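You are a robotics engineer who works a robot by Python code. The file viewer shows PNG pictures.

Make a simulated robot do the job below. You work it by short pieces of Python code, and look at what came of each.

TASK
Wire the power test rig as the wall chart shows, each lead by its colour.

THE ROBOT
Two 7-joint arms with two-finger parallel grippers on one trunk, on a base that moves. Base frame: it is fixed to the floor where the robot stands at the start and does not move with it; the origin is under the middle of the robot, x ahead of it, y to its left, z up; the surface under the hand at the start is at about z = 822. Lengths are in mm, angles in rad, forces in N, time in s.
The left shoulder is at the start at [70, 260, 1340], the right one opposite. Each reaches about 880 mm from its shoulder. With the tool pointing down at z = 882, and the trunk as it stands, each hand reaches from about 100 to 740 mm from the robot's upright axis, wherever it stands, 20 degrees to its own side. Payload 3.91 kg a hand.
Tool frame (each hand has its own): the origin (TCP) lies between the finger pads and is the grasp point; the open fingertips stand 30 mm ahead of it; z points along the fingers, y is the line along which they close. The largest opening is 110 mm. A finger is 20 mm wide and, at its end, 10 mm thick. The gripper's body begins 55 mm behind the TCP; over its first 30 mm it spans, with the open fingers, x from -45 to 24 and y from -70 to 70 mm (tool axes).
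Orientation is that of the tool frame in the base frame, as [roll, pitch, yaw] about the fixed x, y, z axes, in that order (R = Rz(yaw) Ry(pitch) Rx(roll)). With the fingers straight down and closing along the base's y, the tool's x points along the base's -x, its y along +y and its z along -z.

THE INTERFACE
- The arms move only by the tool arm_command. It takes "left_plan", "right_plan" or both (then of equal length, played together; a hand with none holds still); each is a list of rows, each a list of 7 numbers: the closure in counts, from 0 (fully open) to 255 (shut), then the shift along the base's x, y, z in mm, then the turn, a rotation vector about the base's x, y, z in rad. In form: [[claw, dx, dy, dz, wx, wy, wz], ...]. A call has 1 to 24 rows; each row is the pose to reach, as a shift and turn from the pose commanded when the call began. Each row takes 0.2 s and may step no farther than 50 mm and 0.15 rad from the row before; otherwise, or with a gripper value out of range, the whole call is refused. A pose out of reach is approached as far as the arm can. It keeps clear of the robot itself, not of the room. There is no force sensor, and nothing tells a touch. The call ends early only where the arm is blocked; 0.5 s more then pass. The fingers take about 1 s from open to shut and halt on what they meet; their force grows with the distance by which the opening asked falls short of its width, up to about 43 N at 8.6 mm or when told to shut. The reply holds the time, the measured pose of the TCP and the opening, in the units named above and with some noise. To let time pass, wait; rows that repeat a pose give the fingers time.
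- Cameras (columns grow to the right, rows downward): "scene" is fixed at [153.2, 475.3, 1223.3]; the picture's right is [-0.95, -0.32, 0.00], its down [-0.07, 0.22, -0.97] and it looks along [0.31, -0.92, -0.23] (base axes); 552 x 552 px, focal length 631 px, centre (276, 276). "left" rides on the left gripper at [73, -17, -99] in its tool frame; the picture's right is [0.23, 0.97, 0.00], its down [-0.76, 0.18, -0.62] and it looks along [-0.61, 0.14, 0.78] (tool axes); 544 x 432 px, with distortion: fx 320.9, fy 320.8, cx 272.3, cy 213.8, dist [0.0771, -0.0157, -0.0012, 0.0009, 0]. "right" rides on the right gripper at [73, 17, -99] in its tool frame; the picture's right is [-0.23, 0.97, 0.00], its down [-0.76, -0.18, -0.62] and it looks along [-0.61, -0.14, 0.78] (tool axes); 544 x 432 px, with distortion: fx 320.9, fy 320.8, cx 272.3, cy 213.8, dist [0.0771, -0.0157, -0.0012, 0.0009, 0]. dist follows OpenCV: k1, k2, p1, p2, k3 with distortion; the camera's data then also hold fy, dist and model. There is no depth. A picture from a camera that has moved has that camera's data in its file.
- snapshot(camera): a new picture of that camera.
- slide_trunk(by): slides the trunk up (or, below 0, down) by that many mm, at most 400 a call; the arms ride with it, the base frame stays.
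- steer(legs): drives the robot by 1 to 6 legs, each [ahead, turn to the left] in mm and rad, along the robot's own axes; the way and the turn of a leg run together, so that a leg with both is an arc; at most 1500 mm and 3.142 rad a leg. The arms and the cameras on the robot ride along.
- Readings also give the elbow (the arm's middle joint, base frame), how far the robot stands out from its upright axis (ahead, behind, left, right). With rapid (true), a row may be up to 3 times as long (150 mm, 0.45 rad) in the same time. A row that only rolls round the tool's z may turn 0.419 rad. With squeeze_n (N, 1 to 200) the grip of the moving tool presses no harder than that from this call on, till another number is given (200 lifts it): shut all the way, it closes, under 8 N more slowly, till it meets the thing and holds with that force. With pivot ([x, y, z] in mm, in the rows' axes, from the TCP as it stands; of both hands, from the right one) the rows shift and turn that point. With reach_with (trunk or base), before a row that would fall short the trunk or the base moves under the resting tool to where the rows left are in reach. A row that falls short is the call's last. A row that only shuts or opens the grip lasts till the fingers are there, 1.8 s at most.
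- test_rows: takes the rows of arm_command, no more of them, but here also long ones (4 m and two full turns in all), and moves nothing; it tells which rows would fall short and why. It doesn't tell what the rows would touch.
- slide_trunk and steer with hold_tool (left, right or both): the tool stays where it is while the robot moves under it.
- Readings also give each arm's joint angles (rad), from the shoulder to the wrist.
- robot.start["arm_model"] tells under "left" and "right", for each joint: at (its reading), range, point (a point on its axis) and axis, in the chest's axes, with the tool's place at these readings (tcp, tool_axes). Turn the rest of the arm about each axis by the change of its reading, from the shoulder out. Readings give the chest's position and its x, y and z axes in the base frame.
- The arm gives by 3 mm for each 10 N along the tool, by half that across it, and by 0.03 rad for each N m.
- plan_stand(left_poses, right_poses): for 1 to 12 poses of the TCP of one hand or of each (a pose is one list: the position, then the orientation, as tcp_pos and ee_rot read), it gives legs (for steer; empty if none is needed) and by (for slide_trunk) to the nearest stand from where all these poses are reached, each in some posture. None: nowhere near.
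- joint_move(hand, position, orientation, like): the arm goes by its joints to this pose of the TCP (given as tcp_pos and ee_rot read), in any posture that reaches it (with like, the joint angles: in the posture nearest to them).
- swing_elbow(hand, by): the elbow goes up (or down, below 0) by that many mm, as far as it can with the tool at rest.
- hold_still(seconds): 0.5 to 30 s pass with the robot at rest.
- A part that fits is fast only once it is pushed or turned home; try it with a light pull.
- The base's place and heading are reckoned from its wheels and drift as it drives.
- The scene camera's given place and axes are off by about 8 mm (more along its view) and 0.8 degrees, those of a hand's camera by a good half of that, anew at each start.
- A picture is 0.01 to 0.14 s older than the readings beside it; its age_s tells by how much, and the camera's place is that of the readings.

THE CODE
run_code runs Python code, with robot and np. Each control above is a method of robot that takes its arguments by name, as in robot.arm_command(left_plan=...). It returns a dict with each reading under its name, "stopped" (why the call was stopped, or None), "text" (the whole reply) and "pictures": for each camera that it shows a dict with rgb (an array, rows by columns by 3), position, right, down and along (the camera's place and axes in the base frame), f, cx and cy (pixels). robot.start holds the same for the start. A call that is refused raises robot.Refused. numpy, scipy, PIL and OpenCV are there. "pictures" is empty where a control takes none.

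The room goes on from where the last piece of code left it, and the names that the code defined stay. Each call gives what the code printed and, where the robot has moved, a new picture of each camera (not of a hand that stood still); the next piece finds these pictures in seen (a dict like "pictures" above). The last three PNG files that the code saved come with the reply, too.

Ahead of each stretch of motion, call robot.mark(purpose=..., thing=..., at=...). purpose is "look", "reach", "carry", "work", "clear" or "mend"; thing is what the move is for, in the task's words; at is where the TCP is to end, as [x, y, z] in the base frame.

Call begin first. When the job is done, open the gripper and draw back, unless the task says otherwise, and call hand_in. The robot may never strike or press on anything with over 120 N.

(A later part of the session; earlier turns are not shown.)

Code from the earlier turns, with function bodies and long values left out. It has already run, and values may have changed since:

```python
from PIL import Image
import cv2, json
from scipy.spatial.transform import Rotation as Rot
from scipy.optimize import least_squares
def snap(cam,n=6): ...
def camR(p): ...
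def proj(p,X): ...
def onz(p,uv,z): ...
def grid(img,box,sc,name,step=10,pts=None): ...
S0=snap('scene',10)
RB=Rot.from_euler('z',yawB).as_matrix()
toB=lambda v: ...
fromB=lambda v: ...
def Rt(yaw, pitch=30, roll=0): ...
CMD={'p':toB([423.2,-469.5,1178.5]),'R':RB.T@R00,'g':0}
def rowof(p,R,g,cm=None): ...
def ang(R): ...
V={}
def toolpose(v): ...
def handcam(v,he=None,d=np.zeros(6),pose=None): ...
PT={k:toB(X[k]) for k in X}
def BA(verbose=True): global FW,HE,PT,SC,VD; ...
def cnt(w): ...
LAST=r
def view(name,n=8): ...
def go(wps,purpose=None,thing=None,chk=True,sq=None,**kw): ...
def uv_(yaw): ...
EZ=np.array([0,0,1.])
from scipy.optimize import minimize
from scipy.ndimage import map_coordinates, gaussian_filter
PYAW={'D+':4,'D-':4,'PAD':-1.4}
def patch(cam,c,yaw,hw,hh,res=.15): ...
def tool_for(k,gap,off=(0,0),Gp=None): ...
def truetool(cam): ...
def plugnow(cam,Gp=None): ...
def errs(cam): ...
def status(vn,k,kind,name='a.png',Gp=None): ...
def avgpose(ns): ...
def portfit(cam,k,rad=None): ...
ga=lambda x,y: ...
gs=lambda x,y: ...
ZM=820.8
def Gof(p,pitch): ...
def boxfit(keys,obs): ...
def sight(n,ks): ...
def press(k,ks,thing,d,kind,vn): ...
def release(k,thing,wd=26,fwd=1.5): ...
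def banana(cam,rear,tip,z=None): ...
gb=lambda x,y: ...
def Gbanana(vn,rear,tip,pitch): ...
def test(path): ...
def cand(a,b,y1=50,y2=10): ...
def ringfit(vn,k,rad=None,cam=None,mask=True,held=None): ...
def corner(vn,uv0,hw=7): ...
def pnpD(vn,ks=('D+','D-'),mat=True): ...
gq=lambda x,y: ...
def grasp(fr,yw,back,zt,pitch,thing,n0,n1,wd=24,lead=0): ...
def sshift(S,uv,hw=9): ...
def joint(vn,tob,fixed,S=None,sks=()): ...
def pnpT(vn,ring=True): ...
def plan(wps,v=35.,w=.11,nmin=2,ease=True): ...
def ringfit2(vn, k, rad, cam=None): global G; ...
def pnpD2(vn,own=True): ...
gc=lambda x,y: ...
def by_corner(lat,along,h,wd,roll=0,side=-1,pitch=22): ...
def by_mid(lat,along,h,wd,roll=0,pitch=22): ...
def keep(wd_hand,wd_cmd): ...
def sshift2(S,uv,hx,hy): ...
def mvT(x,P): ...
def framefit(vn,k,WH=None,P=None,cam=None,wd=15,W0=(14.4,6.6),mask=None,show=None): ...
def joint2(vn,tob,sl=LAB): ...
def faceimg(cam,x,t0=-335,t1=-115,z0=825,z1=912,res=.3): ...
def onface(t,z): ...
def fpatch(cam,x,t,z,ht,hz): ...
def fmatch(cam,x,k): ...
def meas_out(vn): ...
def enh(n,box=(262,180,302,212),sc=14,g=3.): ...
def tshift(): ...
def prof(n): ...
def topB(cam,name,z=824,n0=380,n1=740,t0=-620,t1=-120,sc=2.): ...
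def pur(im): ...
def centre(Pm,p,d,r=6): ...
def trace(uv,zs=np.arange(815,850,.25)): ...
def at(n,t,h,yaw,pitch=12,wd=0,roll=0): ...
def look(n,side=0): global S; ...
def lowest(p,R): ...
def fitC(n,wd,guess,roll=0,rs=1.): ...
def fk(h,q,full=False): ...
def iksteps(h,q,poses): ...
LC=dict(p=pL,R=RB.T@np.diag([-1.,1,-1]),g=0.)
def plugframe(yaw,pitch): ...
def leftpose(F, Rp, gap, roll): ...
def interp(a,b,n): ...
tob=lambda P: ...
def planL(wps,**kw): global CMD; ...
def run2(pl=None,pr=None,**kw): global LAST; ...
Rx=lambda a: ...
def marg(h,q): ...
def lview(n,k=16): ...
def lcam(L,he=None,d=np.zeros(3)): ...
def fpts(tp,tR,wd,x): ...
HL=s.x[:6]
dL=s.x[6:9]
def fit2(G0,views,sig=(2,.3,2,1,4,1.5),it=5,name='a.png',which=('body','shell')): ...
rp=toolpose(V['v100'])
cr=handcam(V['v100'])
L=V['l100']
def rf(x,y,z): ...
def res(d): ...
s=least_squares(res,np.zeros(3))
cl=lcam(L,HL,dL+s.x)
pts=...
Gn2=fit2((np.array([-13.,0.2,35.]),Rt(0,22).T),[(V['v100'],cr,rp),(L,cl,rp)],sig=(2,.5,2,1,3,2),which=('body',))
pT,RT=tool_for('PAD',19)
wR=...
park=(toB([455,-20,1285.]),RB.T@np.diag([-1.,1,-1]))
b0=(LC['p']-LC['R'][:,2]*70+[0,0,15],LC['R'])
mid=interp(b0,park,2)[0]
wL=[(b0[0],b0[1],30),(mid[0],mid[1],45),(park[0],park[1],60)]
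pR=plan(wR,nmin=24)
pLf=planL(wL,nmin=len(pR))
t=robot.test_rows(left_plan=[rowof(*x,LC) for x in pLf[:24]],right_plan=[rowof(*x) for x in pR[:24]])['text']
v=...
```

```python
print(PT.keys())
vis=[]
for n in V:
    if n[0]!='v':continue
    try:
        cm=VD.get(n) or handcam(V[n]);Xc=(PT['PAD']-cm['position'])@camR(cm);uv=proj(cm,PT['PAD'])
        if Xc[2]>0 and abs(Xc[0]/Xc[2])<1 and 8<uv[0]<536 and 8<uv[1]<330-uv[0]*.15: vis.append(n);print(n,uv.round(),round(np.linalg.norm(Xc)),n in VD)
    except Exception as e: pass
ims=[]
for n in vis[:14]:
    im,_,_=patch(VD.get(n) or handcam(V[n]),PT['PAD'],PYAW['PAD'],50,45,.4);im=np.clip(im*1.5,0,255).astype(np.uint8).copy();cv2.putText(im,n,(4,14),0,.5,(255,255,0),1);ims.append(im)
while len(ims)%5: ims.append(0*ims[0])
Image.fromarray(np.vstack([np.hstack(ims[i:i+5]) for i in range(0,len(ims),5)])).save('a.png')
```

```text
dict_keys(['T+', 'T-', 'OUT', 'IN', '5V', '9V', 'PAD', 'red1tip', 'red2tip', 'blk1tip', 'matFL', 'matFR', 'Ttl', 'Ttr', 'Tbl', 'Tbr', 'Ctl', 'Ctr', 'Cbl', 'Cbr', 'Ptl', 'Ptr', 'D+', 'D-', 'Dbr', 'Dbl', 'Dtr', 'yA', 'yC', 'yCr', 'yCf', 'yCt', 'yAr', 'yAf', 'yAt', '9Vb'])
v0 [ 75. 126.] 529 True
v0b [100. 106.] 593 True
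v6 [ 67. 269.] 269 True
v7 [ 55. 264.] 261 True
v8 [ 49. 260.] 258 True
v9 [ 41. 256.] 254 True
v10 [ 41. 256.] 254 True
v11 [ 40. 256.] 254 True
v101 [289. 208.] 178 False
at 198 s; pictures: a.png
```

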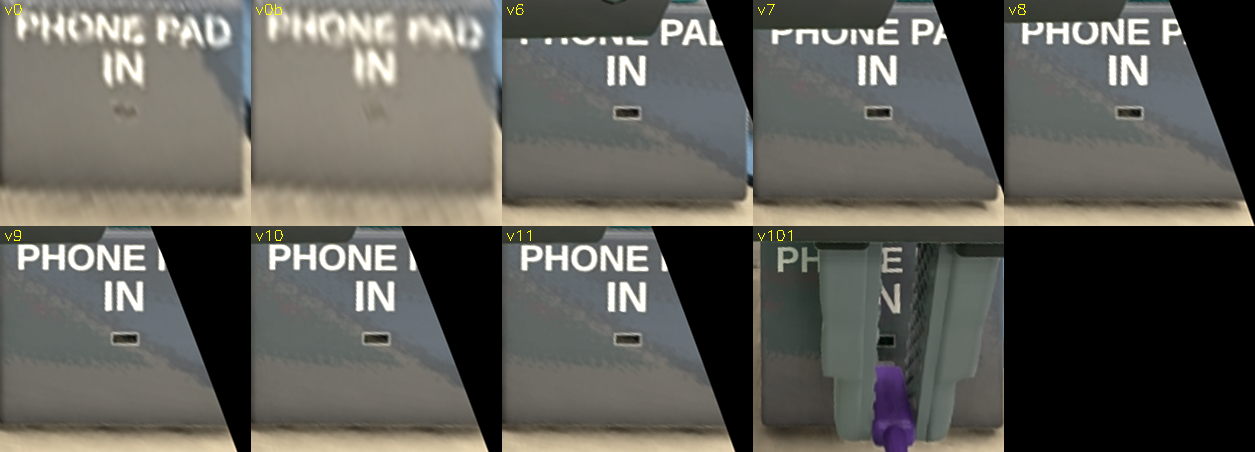

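```python
for n in('v6','v7','v8'): framefit(n,'PAD',W0=(10.4,4.6),wd=15)
def ppatch(cam,P0,yaw,a,b,ha,hb):
    u_,w_=uv_(yaw);aa,bb=np.meshgrid(a+np.arange(-ha,ha+.01,.25),b+np.arange(-hb,hb+.01,.25));uv=proj(cam,P0+np.outer(aa.ravel(),w_)+np.outer(bb.ravel(),EZ))
    x=map_coordinates(cam['rgb'][...,0].astype(np.float32),[uv[:,1],uv[:,0]],order=1).reshape(aa.shape);x=gaussian_filter(x,2).ravel();x-=x.mean();return x/(np.linalg.norm(x)+1e-9)
PADREF=(PT['PAD'].copy(),PYAW['PAD'])
PF={'P':(39.5,32,4.5,6.5),'N':(-4.5,17,4,7.5),'E':(-3.5,32,4.5,6.5),'port':(-3,0,4.5,4)}
PREF={k:ppatch(VD['v8'],*PADREF,*e) for k,e in PF.items()}
def pmatch(cam,k,P0=None,yaw=None):
    a,b,ha,hb=PF[k];P0=PADREF[0] if P0 is None else P0;yaw=PADREF[1] if yaw is None else yaw
    c_=lambda d:-ppatch(cam,P0,yaw,a+d[0],b+d[1],ha,hb)@PREF[k]
    d0=np.array(min([(x,y) for x in np.arange(-4,4.1,1) for y in np.arange(-3,3.1,1)],key=c_))
    s=minimize(c_,d0,method='Nelder-Mead',options=dict(xatol=.005,fatol=1e-5,initial_simplex=[d0,d0+[.3,0],d0+[0,.3]]))
    return proj(cam,P0+(a+s.x[0])*uv_(yaw)[1]+(b+s.x[1])*EZ),s.x,-s.fun
OB={}
for n in('v6','v7','v8','v101'):
    cm=VD.get(n) or handcam(V[n]);OB[n]={};out=[]
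    for k in PF:
        uv,d,q=pmatch(cm,k);out.append((k,d.round(2),round(float(q),3)))
        if q>.85:OB[n][k]=uv
    print(n,out)
print(portfit(handcam(V['v101']),'9Vb') if '9Vb' in PYAW else proj(handcam(V['v101']),PT['9Vb']))
print(proj(handcam(V['v101']),PT['matFR']),corner('v101',(152,112)),PT['matFR'])
im,_,_=patch(handcam(V['v101']),PT['PAD'],PYAW['PAD'],50,45,.12);im2,_,_=patch(VD['v8'],PT['PAD'],PYAW['PAD'],50,45,.12)
Image.fromarray(np.clip(np.hstack([im,im2])*1.5,0,255).astype(np.uint8)).save('a.png')
```

```text
v6 PAD 58 [ 0.   -0.03 10.54  4.69] [(0, 1, np.float64(5.29)), (0, -1, np.float64(-5.27)), (1, 1, np.float64(2.31)), (1, -1, np.float64(-2.38))]
v7 PAD 58 [ 0.02  0.02 10.65  4.68] [(0, 1, np.float64(5.32)), (0, -1, np.float64(-5.3)), (1, 1, np.float64(2.36)), (1, -1, np.float64(-2.32))]
v8 PAD 60 [ 0.03 -0.   10.83  4.64] [(0, 1, np.float64(5.42)), (0, -1, np.float64(-5.38)), (1, 1, np.float64(2.31)), (1, -1, np.float64(-2.31))]
v6 [('P', array([-0.26, -5.56]), 0.558), ('N', array([-0.08, -0.12]), 0.998), ('E', array([-0.07, -0.24]), 0.251), ('port', array([0.17, 0.09]), 0.971)]
v7 [('P', array([-0.14, -0.74]), 0.768), ('N', array([-0.06,  0.03]), 0.999), ('E', array([-0.38, -0.14]), 0.717), ('port', array([0.08, 0.1 ]), 0.987)]
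v8 [('P', array([0., 0.]), 1.0), ('N', array([0., 0.]), 1.0), ('E', array([0., 0.]), 1.0), ('port', array([0., 0.]), 1.0)]
v101 [('P', array([-2.51, -0.28]), 0.776), ('N', array([-1.71, -0.91]), 0.995), ('E', array([-1.85, -0.88]), 0.968), ('port', array([-1.74, -0.82]), 0.865)]
[539.02 123.54]
[152.43 110.71] [150.71 111.69] [ 655.32 -588.67  820.65]
at 198 s; pictures: a.png
```

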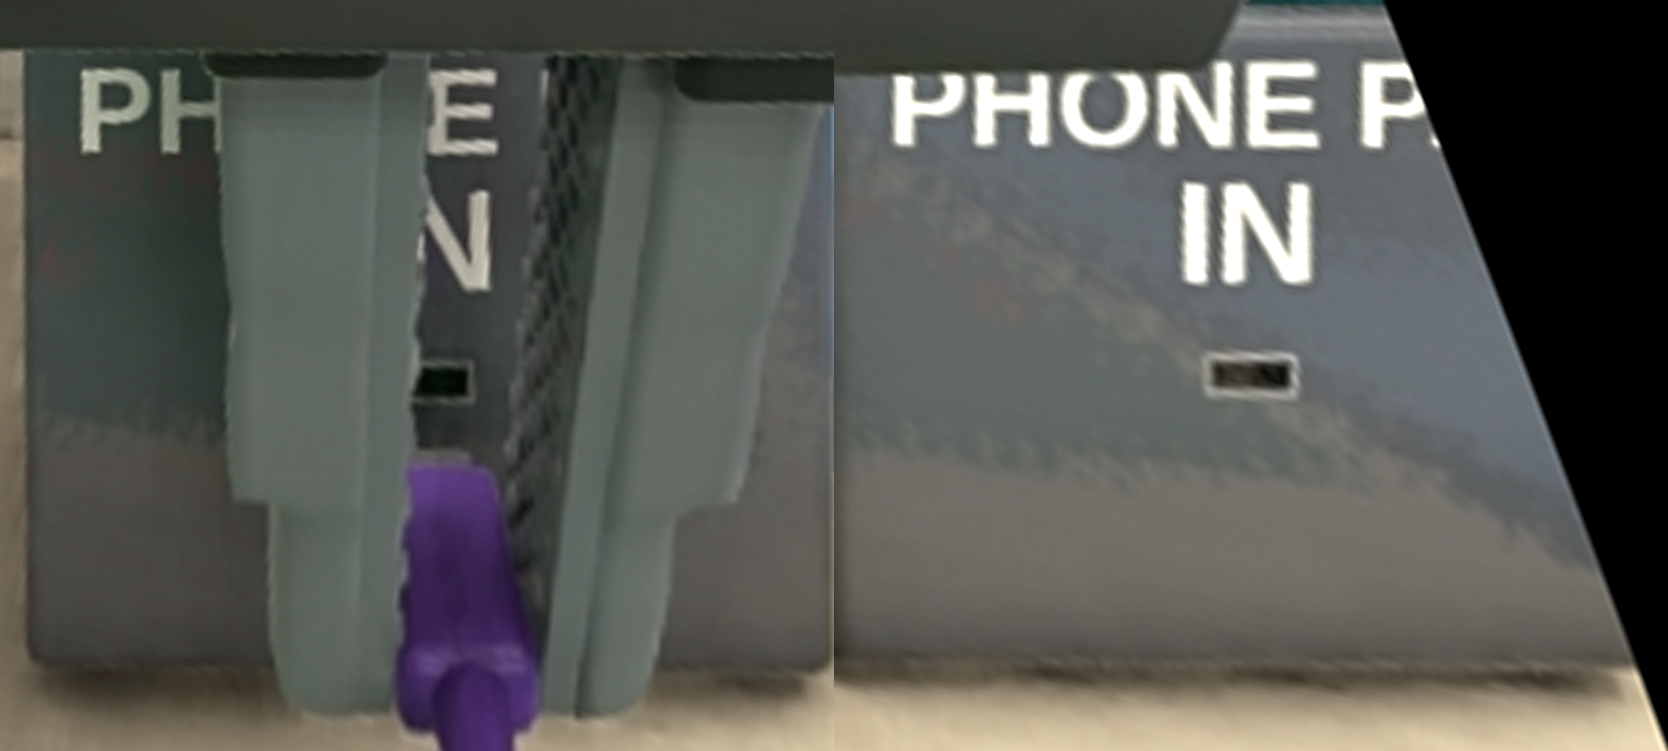

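```python
uvP,x=framefit('v101','PAD',WH=(10.5,4.66),P=PT['PAD']-1.5*uv_(PYAW['PAD'])[1]-.8*EZ,wd=10.8)
def edgez(cam,P,yaw,aa,b0):
    u_,w_=uv_(yaw);im=cam['rgb'].astype(np.float32).mean(2);out=[]
    for a in aa:
        bs=np.arange(b0-3,b0+3,.05);uv=proj(cam,P+a*w_+np.outer(bs,EZ));pr=gaussian_filter(map_coordinates(im,[uv[:,1],uv[:,0]],order=3,prefilter=False),3);out.append(bs[np.argmin(pr)])
    return np.round(out,2)
print('pad bottom',edgez(handcam(V['v101']),PT['PAD']-.85*EZ,PYAW['PAD'],[38,30,22,-30,-38,-44],-35))
print('tester bottom',edgez(VD['v64'],PT['OUT'],PYAW['OUT'],[50,40,30,-30,-40,-50],-36))
names=['v6','v7','v8','v101'];uv6={n:proj(VD[n],PADREF[0]) for n in names[:3]};uv6['v101']=uvP
mc=corner('v101',(152,112));PTn=PT['matFR']
S0uv=proj(SC,PADREF[0])
def res(x,zs):
    P=x[:3];r=[[(P[2]-858.6)/zs]]
    d0=x[3:9];d1=x[9:15]
    r+=[d0/[.7,.7,.7,.002,.002,.002],d1/[.7,.7,.7,.002,.002,.002]]
    for n in names[:3]:
        tp,tR=truetool(VD[n]);c=handcam(V[n],d=d0,pose=(tp,tR));r.append((proj(c,P)-uv6[n])/.4)
    c=handcam(V['v101'],d=d1);r+=[(proj(c,P)-uvP)/.2,(proj(c,PTn)-mc)/1.5]
    return np.concatenate(r)
for zs in(100,.5):
    s=least_squares(res,np.r_[PADREF[0],np.zeros(12)],args=(zs,),x_scale='jac');print(zs,s.x[:3],s.x[9:12],round(s.cost,1),np.sqrt(np.diag(np.linalg.inv(s.jac.T@s.jac)))[:3])
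    c=handcam(V['v101'],d=s.x[9:15]);print('  distance',np.linalg.norm(s.x[:3]-c['position']),'tip-port',plugnow(c)[0]+6.1*plugnow(c)[1][:,0]-s.x[:3])
print(toolpose(V['v101'])[0]-CMD['p'],toB(fk('right',LAST['right_joint angles'])[0])-CMD['p'])
```

```text
v101 PAD 24 [ 0.13 -0.02 10.5   4.66] [(0, 1, np.float64(nan)), (0, -1, np.float64(-5.12)), (1, 1, np.float64(2.34)), (1, -1, np.float64(-2.39))]
pad bottom [-35.3  -33.75 -35.8  -33.9  -35.7  -36.15]
tester bottom [-36.7  -36.45 -36.3  -38.   -33.85 -33.75]
100 [ 708.27 -535.38  858.38] [0.1  0.45 0.07] 0.9 [1.29 0.62 0.83]
  distance 179.18442573138213 tip-port [-12.98   1.56  -0.33]
0.5 [ 708.07 -535.31  858.54] [0.1  0.49 0.11] 0.9 [0.94 0.54 0.43]
  distance 178.94479105174398 tip-port [-12.77   1.53  -0.45]
[ 0.39 -0.4  -1.44] [-0.82  0.03 -0.38]
at 198 s; pictures: none, as the robot has not moved
```

```python
PT['PAD']=s.x[:3].copy();VD['v101']=handcam(V['v101'],d=s.x[9:15]);u,w=uv_(PYAW['PAD'])
# re-reference the printed letters to the present picture
PF={'P':(38.7,32,4.5,6.5),'H':(30,32,3,6.5),'N':(-4.5,17,3.5,7.5),'E':(-4,32,3.5,6.5)};PADREF=(PT['PAD'].copy(),PYAW['PAD'])
PREF={k:ppatch(VD['v101'],*PADREF,*e) for k,e in PF.items()};MC=onz(VD['v101'],mc,ZM)
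def meas_pad(vn,extra=True):
    v=view(vn,16);c0=handcam(v);ob=[]
    for k,e in PF.items():
        uv,d,q=pmatch(c0,k)
        if q>.95: ob.append((PADREF[0]+e[0]*w+e[1]*EZ,uv,.12))
    if extra: ob.append((MC,corner(vn,proj(c0,MC)),.25))
    def res(d):
        c=handcam(v,d=d);return np.r_[np.concatenate([(proj(c,P)-uv)/s_ for P,uv,s_ in ob]),d/[.7,.7,.7,.002,.002,.002]]
    s=least_squares(res,np.zeros(6),x_scale=[1,1,1,.003,.003,.003]);VD[vn]=handcam(v,d=s.x);print('pnp',len(ob),s.x*[1,1,1,57.3,57.3,57.3],round(s.cost,1))
    status(vn,'PAD','C');Image.fromarray(enh(vn,box=(262,182,300,212),sc=24,g=2.5)).save('b.png')
go([(CMD['p']+u*10.2-w*1.55+EZ*.7,CMD['R'],0)],'carry','purple lead, USB-C plug to phone pad IN',v=6,nmin=2)
meas_pad('v102')
```

```text
t 198.9 tcp [ 673.28 -534.55  885.2 ] err [-0.12  0.81 -1.87] ang [-1.18 22.4   0.67] w 10.8 q [ 0.5   1.09 -0.92  0.74 -0.63  0.02  1.45]
pnp 5 [ 0.21 -0.27 -0.59  0.05  0.08  0.03] 10.6
tool err [ 0.52  0.22 -2.25] tip-port [-2.66 -0.09 -0.79] gap 8.78 plug ypr [ 0.19 -0.18  0.47]
at 199 s; pictures: scene, right, a.png, b.png
```

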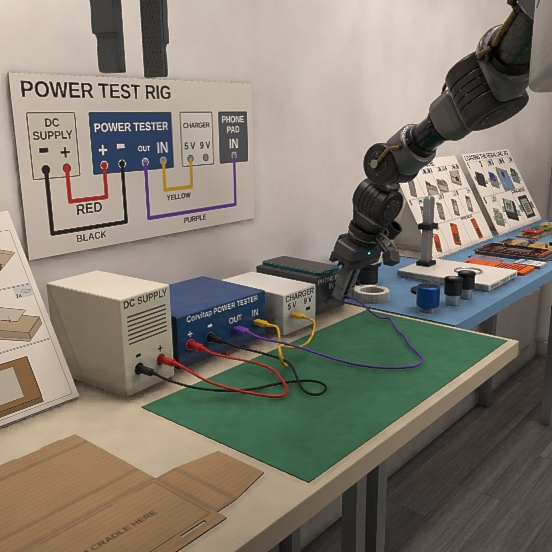

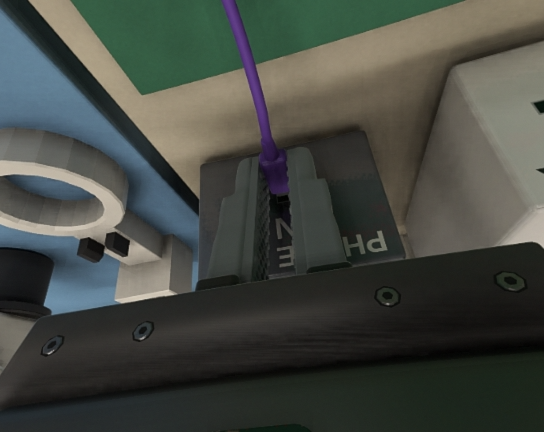

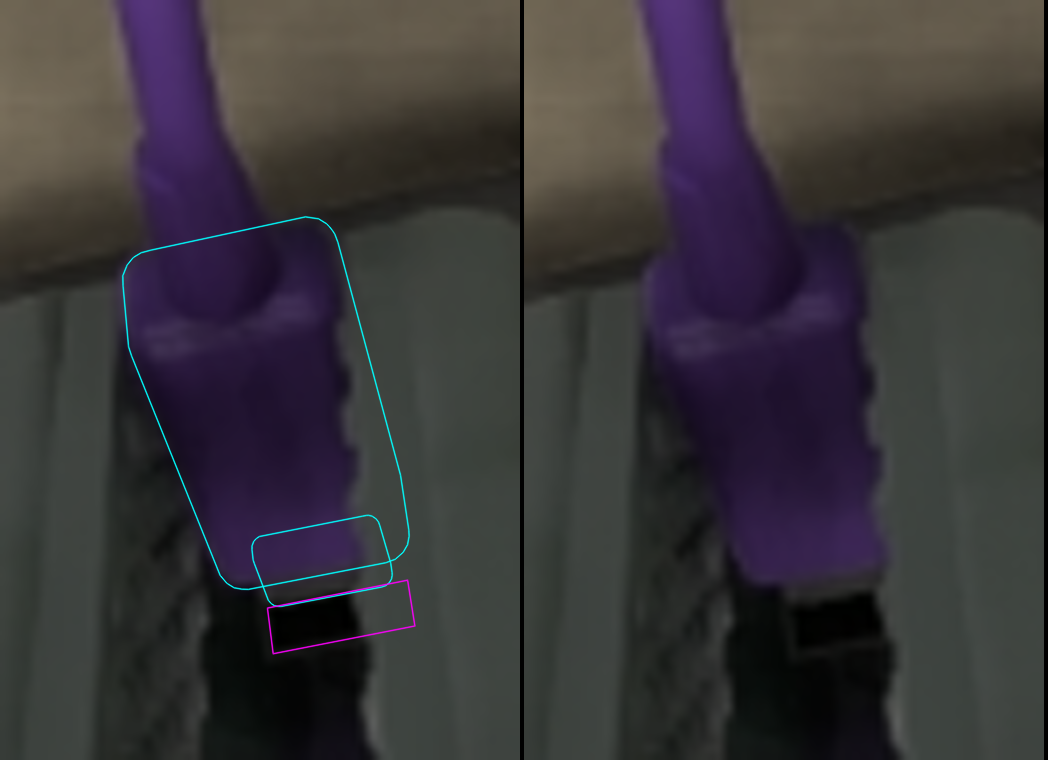

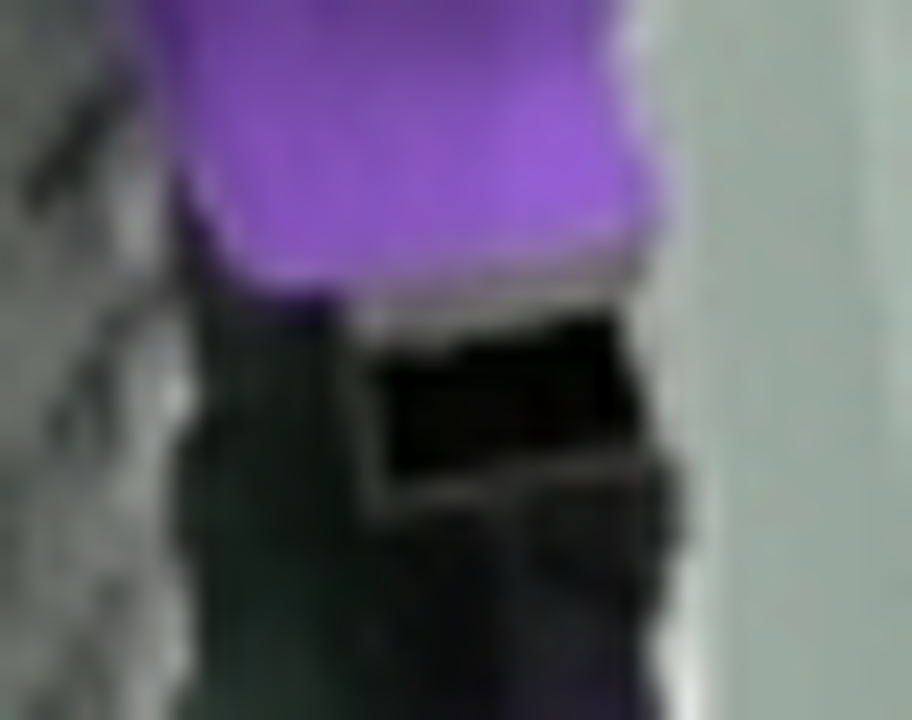

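```python
go([(CMD['p']+u*1.0+w*.1+EZ*1.25,CMD['R'],0)],'carry','purple lead, USB-C plug to phone pad IN',v=3,nmin=1)
meas_pad('v103')
```

```text
t 200.3 tcp [ 674.92 -535.74  885.2 ] err [ 0.52 -0.46 -3.12] ang [-1.22 22.29  0.3 ] w 10.8 q [ 0.5   1.09 -0.92  0.75 -0.64  0.01  1.45]
pnp 4 [ 0.29  0.6   0.76 -0.05 -0.01  0.06] 1.8
tool err [ 1.19 -0.1  -2.15] tip-port [-0.99 -0.5   0.56] gap 7.11 plug ypr [ 0.19 -0.2   0.03]
at 200 s; pictures: scene, a.png, b.png
```

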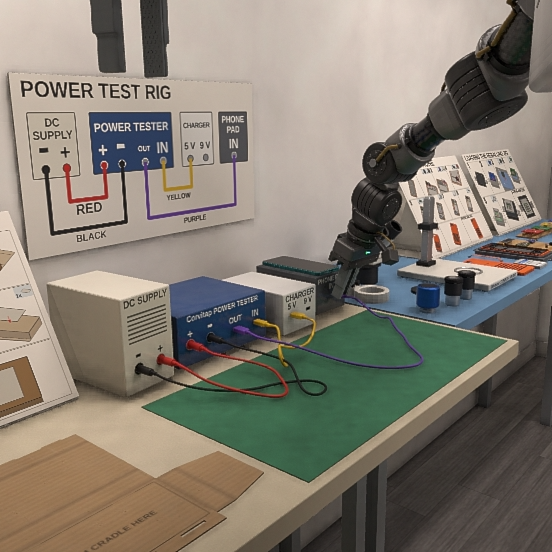

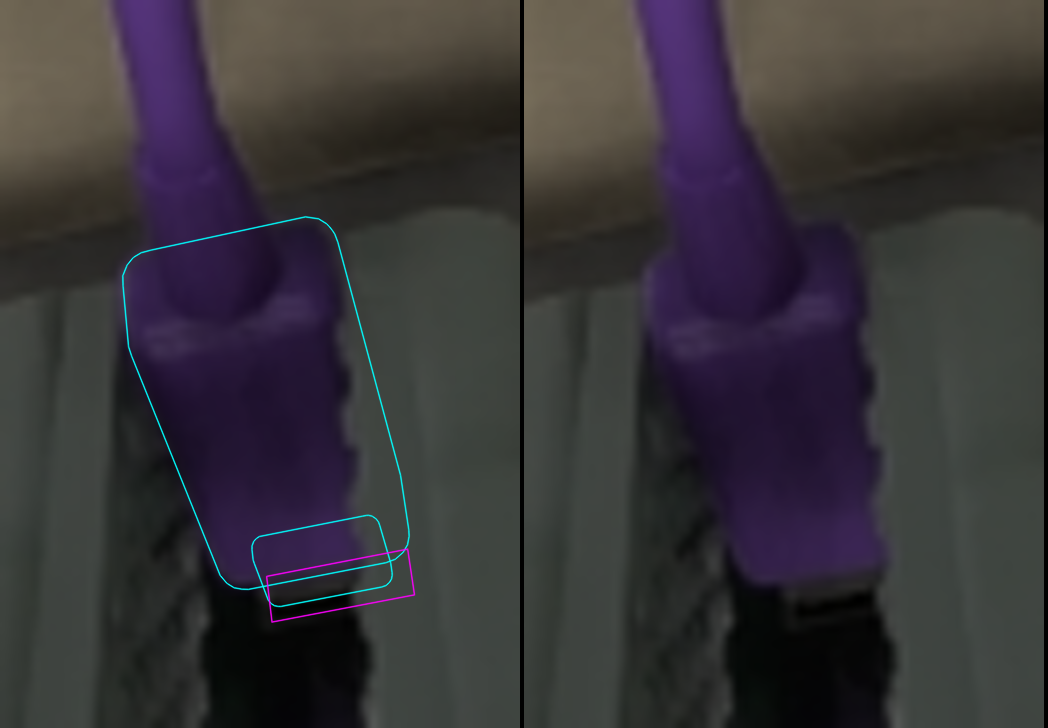

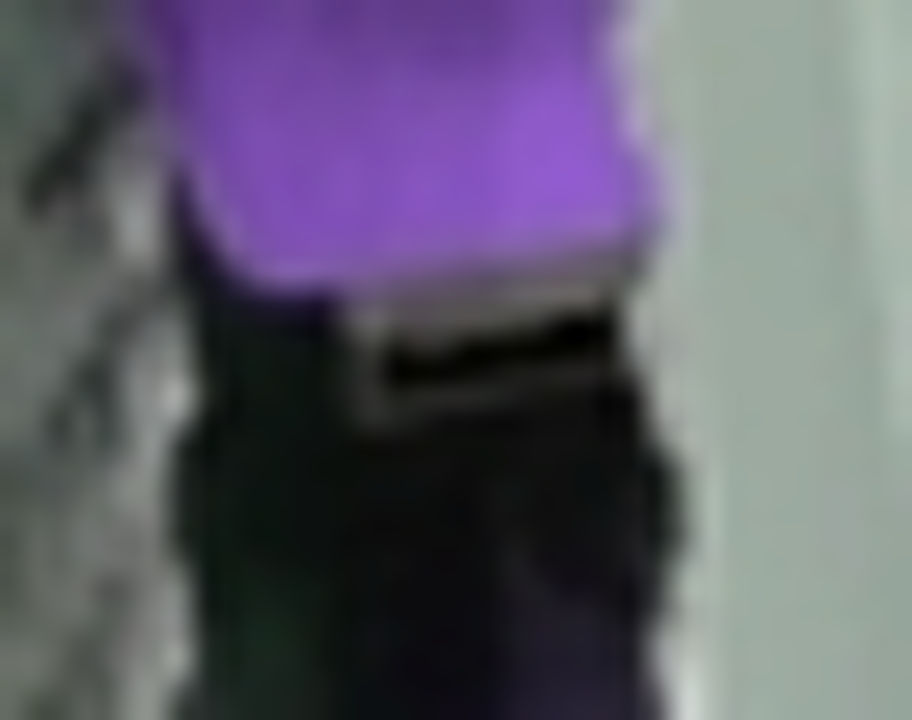

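```python
go([(CMD['p']+u*.2+w*.8,CMD['R'],0)],'carry','purple lead, USB-C plug to phone pad IN',v=3,nmin=1)
meas_pad('v104')
```

```text
t 201.1 tcp [ 675.06 -536.11  888.  ] err [ 0.45 -1.63 -0.32] ang [-1.28 22.23  0.14] w 10.8 q [ 0.49  1.1  -0.92  0.77 -0.64  0.    1.46]
pnp 4 [-0.04  0.68 -1.    0.02 -0.    0.  ] 2.4
tool err [ 0.36 -0.15 -1.7 ] tip-port [-1.66  0.17  0.96] gap 7.78 plug ypr [ 0.1  -0.28  0.  ]
at 202 s; pictures: scene, a.png, b.png
```

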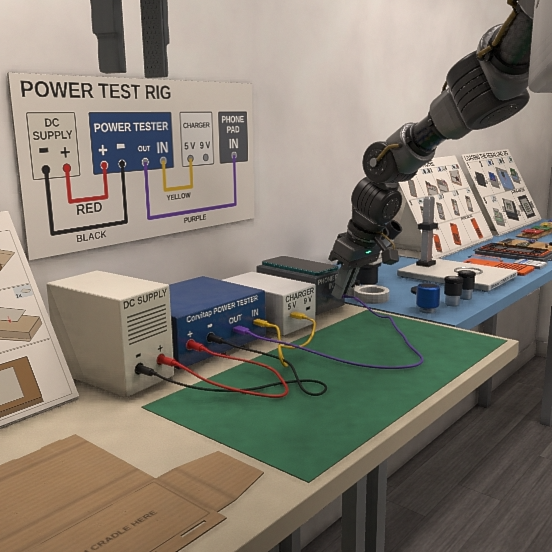

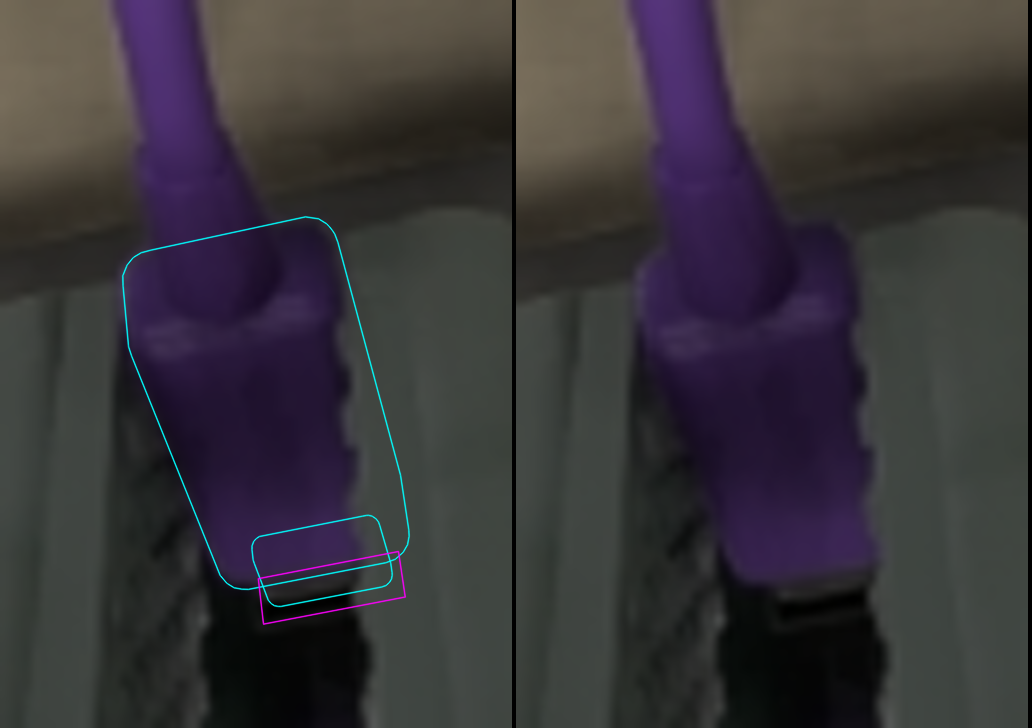

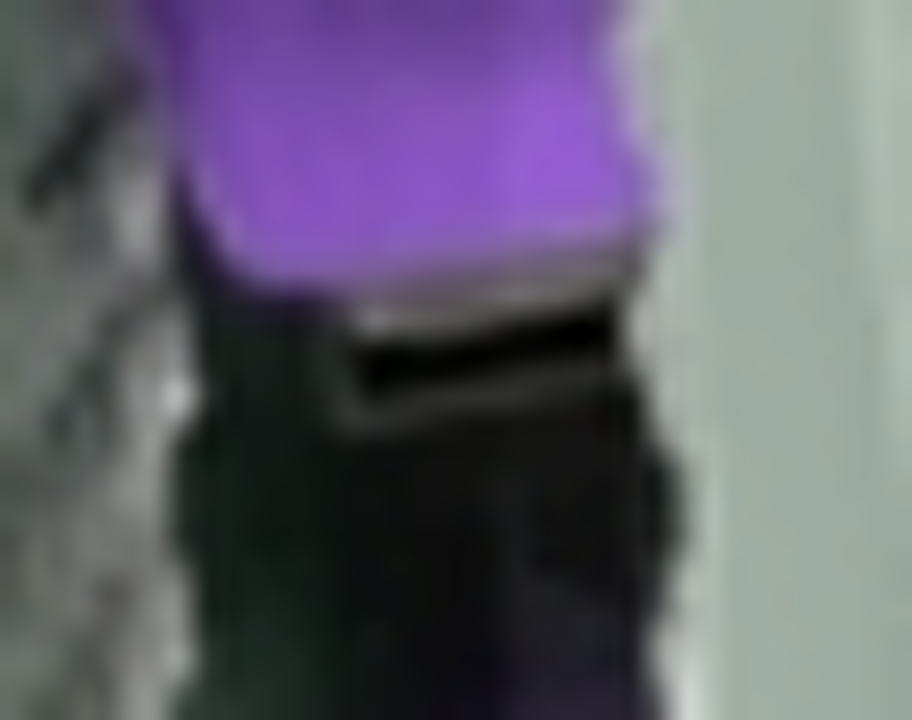

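```python
go([(CMD['p']+u*5.0+w*.1-EZ*.15,CMD['R'],0)],'work','purple lead, USB-C plug into phone pad IN',v=2.5,nmin=2)
meas_pad('v105')
```

```text
t 202.8 tcp [ 676.77 -534.7   887.6 ] err [-2.85 -0.19 -0.57] ang [-1.28 21.77  0.3 ] w 10.8 q [ 0.52  1.08 -0.93  0.73 -0.66  0.01  1.44]
pnp 3 [ 0.31  0.27 -0.92  0.04 -0.02  0.01] 1.9
tool err [-2.61 -0.03 -1.57] tip-port [0.2  0.38 0.75] gap 5.91 plug ypr [ 0.14 -0.64  0.11]
at 203 s; pictures: scene, a.png, b.png
```

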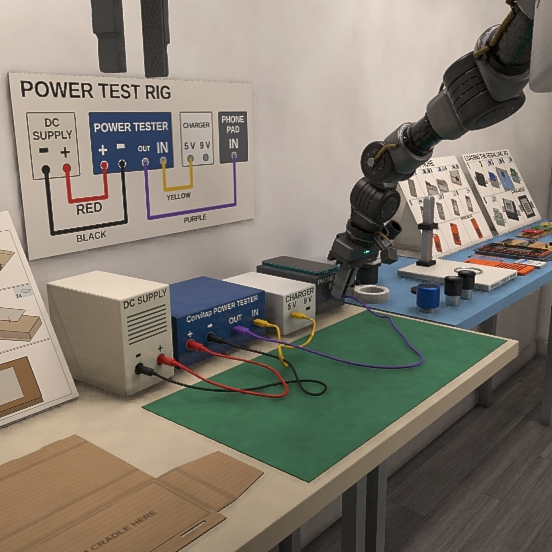

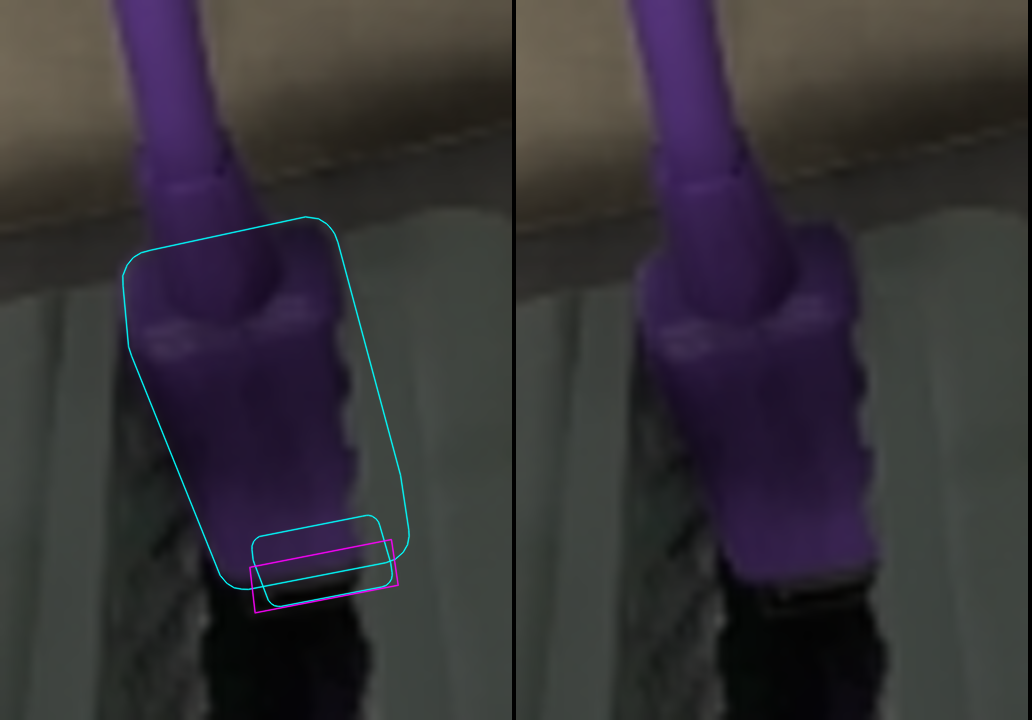

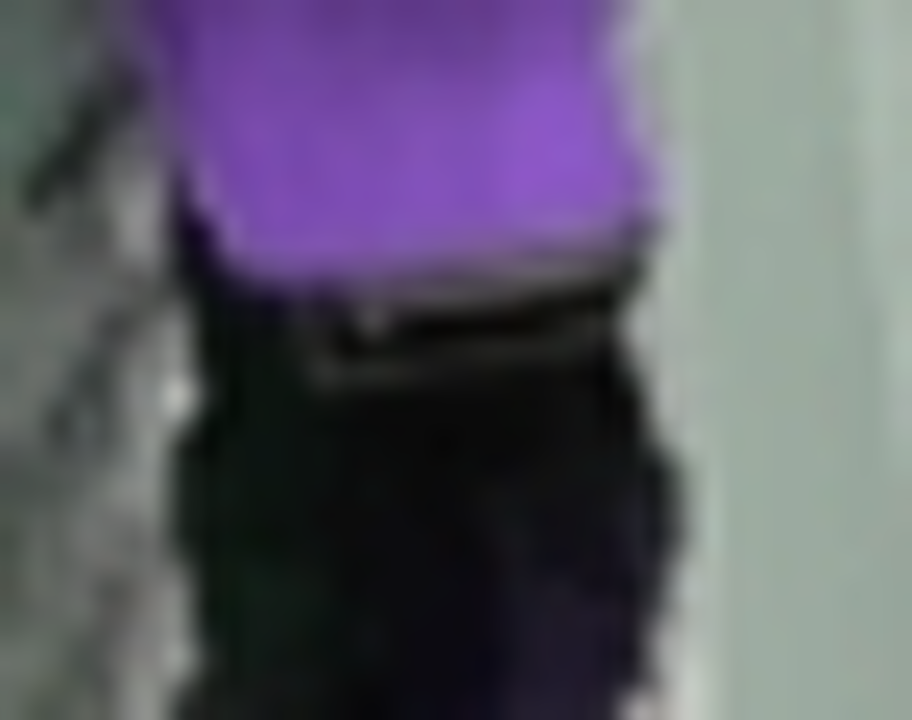

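```python
view('v105b',40)
Image.fromarray(np.vstack([np.hstack([enh(n,box=(264,180,296,206),sc=11,g=g_) for n,g_ in row]) for row in[[('v17',2.5),('v18',2.5),('v19',2.5),('v20',2.5)],[('v103',3.5),('v104',3.5),('v105b',3.5),('v101',2)]]])).save('a.png')
def padshift():
    S=snap('scene',16);out=[]
    for a,b in[(30,32),(15,32)]:
        P=PT['PAD']+a*w+b*EZ;uv=proj(SC,P);d,q=sshift2(S,uv,4,4);out.append((d.round(2),round(float(q),2)))
    print('pad in scene',out,'px per mm',(proj(SC,P+u)-uv).round(2))
padshift()
```

```text
pad in scene [(array([ 0.01, -0.07]), 0.96), (array([ 0.03, -0.05]), 0.98)] px per mm [-0.39 -0.08]
at 203 s; pictures: a.png
```

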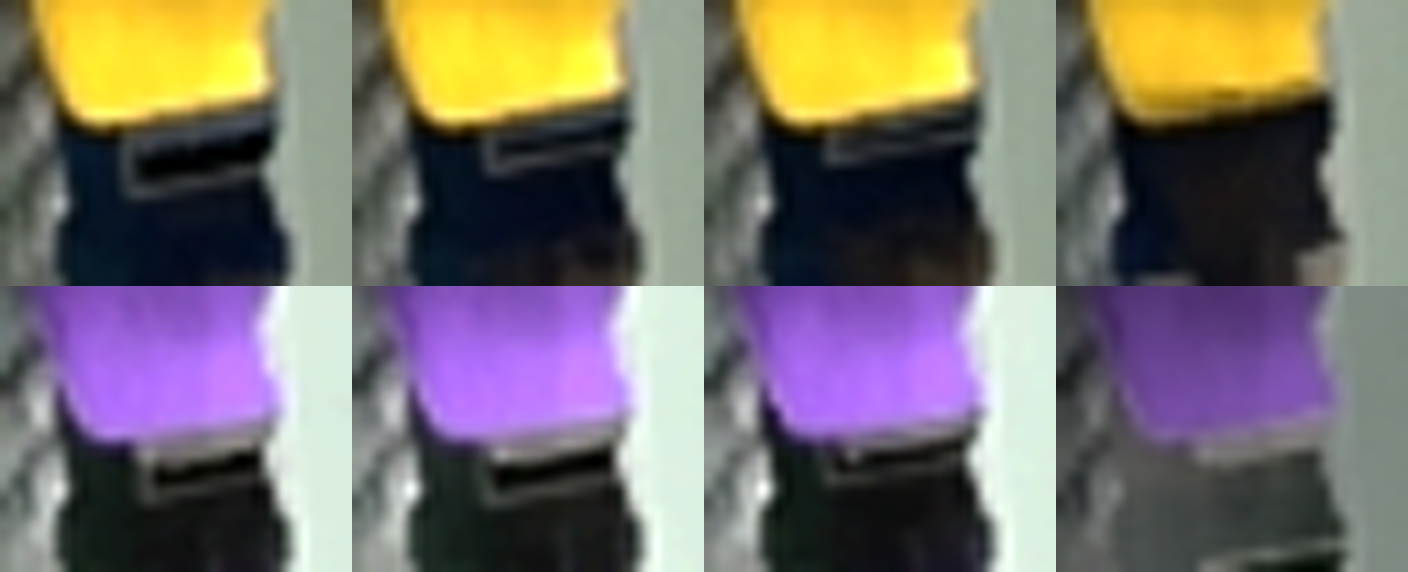

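```python
go([(CMD['p']+u*5.4-w*.15,CMD['R'],0)],'work','purple lead, USB-C plug into phone pad IN',v=2.5,nmin=3)
meas_pad('v106',extra=False);padshift()
```

```text
t 203.6 tcp [ 679.54 -534.38  887.8 ] err [-5.47  0.41 -0.37] ang [-1.44 21.6   0.19] w 10.8 q [ 0.55  1.07 -0.94  0.69 -0.67  0.02  1.42]
pnp 2 [-1.12 -0.13 -1.52 -0.04  0.02  0.03] 4.7
tool err [-6.03  0.17 -1.24] tip-port [2.05 0.17 0.93] gap 4.07 plug ypr [-0.02 -0.89 -0.09]
pad in scene [(array([ 0.17, -0.75]), 0.87), (array([ 0.25, -0.7 ]), 0.85)] px per mm [-0.39 -0.08]
at 204 s; pictures: scene, a.png, b.png
```

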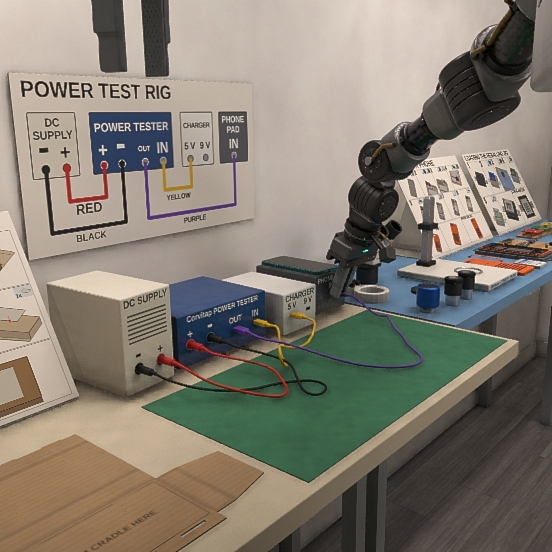

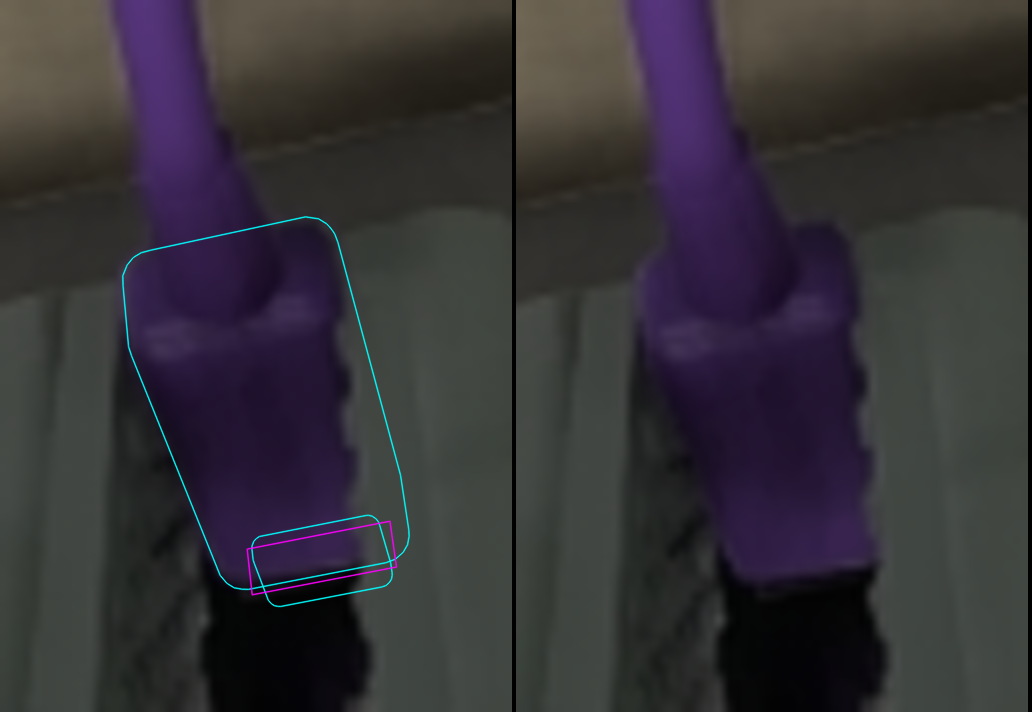

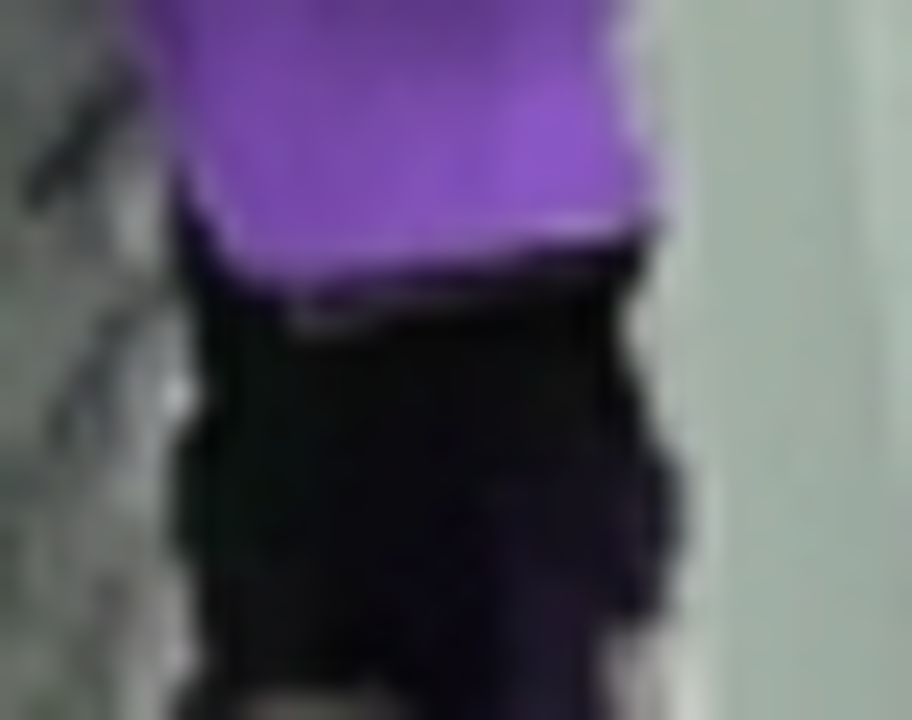

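```python
S=snap('scene',32)
for uv in[(262,265),(280,262),(300,266),(318,271),(326,272),(324,281),(320,312)]:
    d,q=sshift2(S,np.array(uv),5,4);print(uv,d.round(2),round(float(q),2))
A=S0['rgb'][248:322,250:352].astype(np.float32);B=S['rgb'][248:322,250:352].astype(np.float32)
up=lambda a:cv2.resize(np.clip(a*1.3,0,255).astype(np.uint8),None,fx=7,fy=7,interpolation=cv2.INTER_CUBIC)
Image.fromarray(np.hstack([up(A),up(B)])).save('a.png')
for n in('v104','v105','v106'):
    c0=handcam(V[n]);print(n,toolpose(V[n])[0].round(2),corner(n,proj(c0,MC)).round(2),[(k,pmatch(c0,k)[0].round(2)) for k in('P','N','E')])
Image.fromarray(np.hstack([cv2.resize(np.clip(V[n]['rgb'][70:290,120:420]*1.5,0,255).astype(np.uint8),None,fx=2.4,fy=2.4,interpolation=cv2.INTER_CUBIC) for n in('v105','v106')])).save('b.png')
```

```text
(262, 265) [-0.66 -0.03] 0.96
(280, 262) [1.   0.03] 0.93
(300, 266) [-3.09 -1.  ] 0.99
(318, 271) [-2.44 -1.24] 0.84
(326, 272) [-0.18 -1.13] 0.52
(324, 281) [ 0.21 -0.69] 0.87
(320, 312) [-0.34 -0.49] 0.93
v104 [ 675.01 -535.31  887.62] [140.53  90.4 ] [('P', array([375.08, 236.02])), ('N', array([279.89, 224.14])), ('E', array([283.95, 250.92]))]
v105 [ 676.7  -534.81  887.51] [137.91  87.49] [('P', array([375.1 , 234.51])), ('N', array([278.65, 222.48])), ('E', array([282.67, 249.66]))]
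v106 [ 680.1  -534.48  888.44] [135.22  80.1 ] [('P', array([375.58, 232.43])), ('N', array([277.85, 220.6 ])), ('E', array([282.42, 247.69]))]
at 204 s; pictures: a.png, b.png
```

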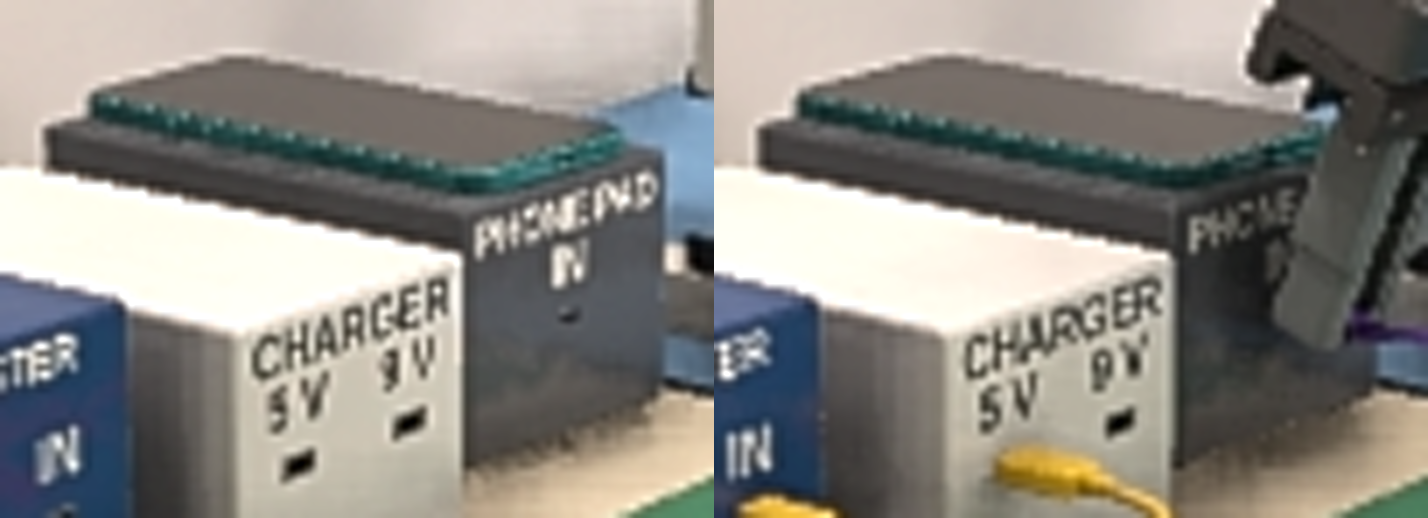

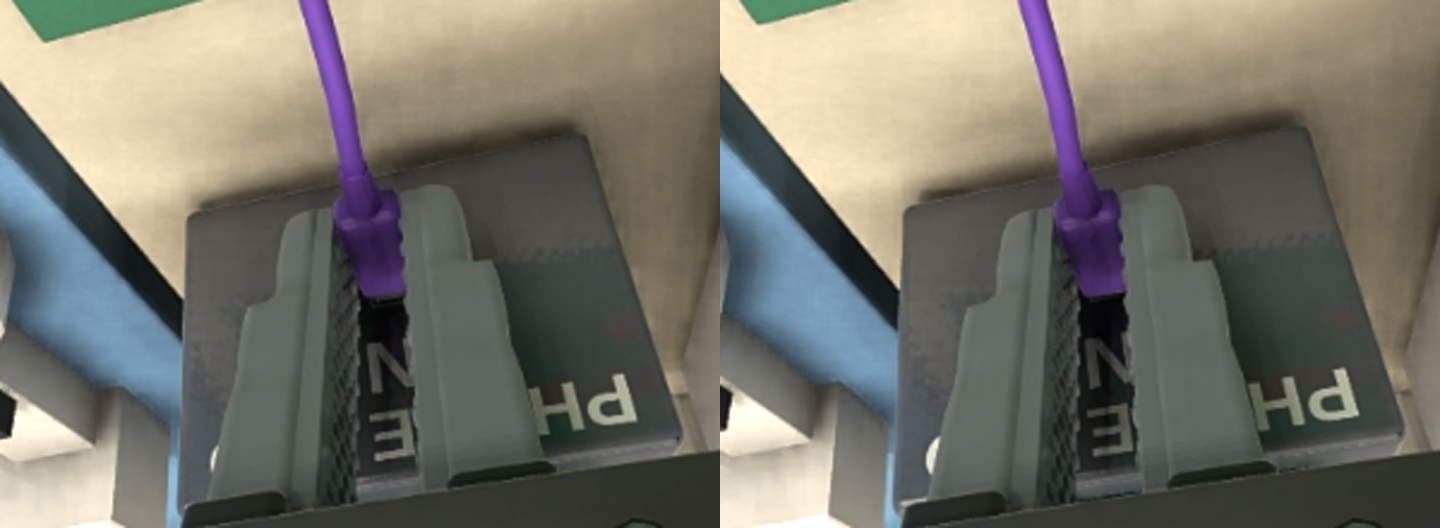

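```python
go([(CMD['p']+u*.6-EZ*1.9,CMD['R'],0),(CMD['p']+u*2.6-EZ*2.3,CMD['R'],0)],'work','purple lead, USB-C plug into phone pad IN',v=2.2,nmin=3)
def padshift():
    S=snap('scene',24);print('pad in scene',[(sshift2(S,np.array(uv),5,4)[0].round(2)) for uv in[(258,267),(322,281)]])
def rel(n):
    c0=handcam(V[n]);print(n,toolpose(V[n])[0].round(2),'mat',corner(n,proj(c0,MC)).round(2),[(k,pmatch(c0,k)[0].round(2)) for k in('P','N','E')])
meas_pad('v107',extra=False);padshift();rel('v107')
```

```text
t 204.6 tcp [ 682.38 -534.78  886.4 ] err [-5.24  0.07  0.53] ang [-1.36 21.83  0.08] w 10.8 q [ 0.57  1.05 -0.95  0.65 -0.67  0.03  1.41]
pnp 2 [-0.2   0.11  0.41  0.01 -0.01  0.01] 0.6
tool err [-5.14  0.26  0.88] tip-port [5.66 0.29 0.89] gap 0.46 plug ypr [ 0.02 -0.65 -0.12]
pad in scene [array([-0.29, -0.02]), array([ 0.03, -0.15])]
v107 [ 682.67 -534.7   886.34] mat [130.68  74.85] [('P', array([375.83, 229.21])), ('N', array([276.78, 217.53])), ('E', array([279.58, 245.06]))]
at 205 s; pictures: scene, right, a.png, b.png
```

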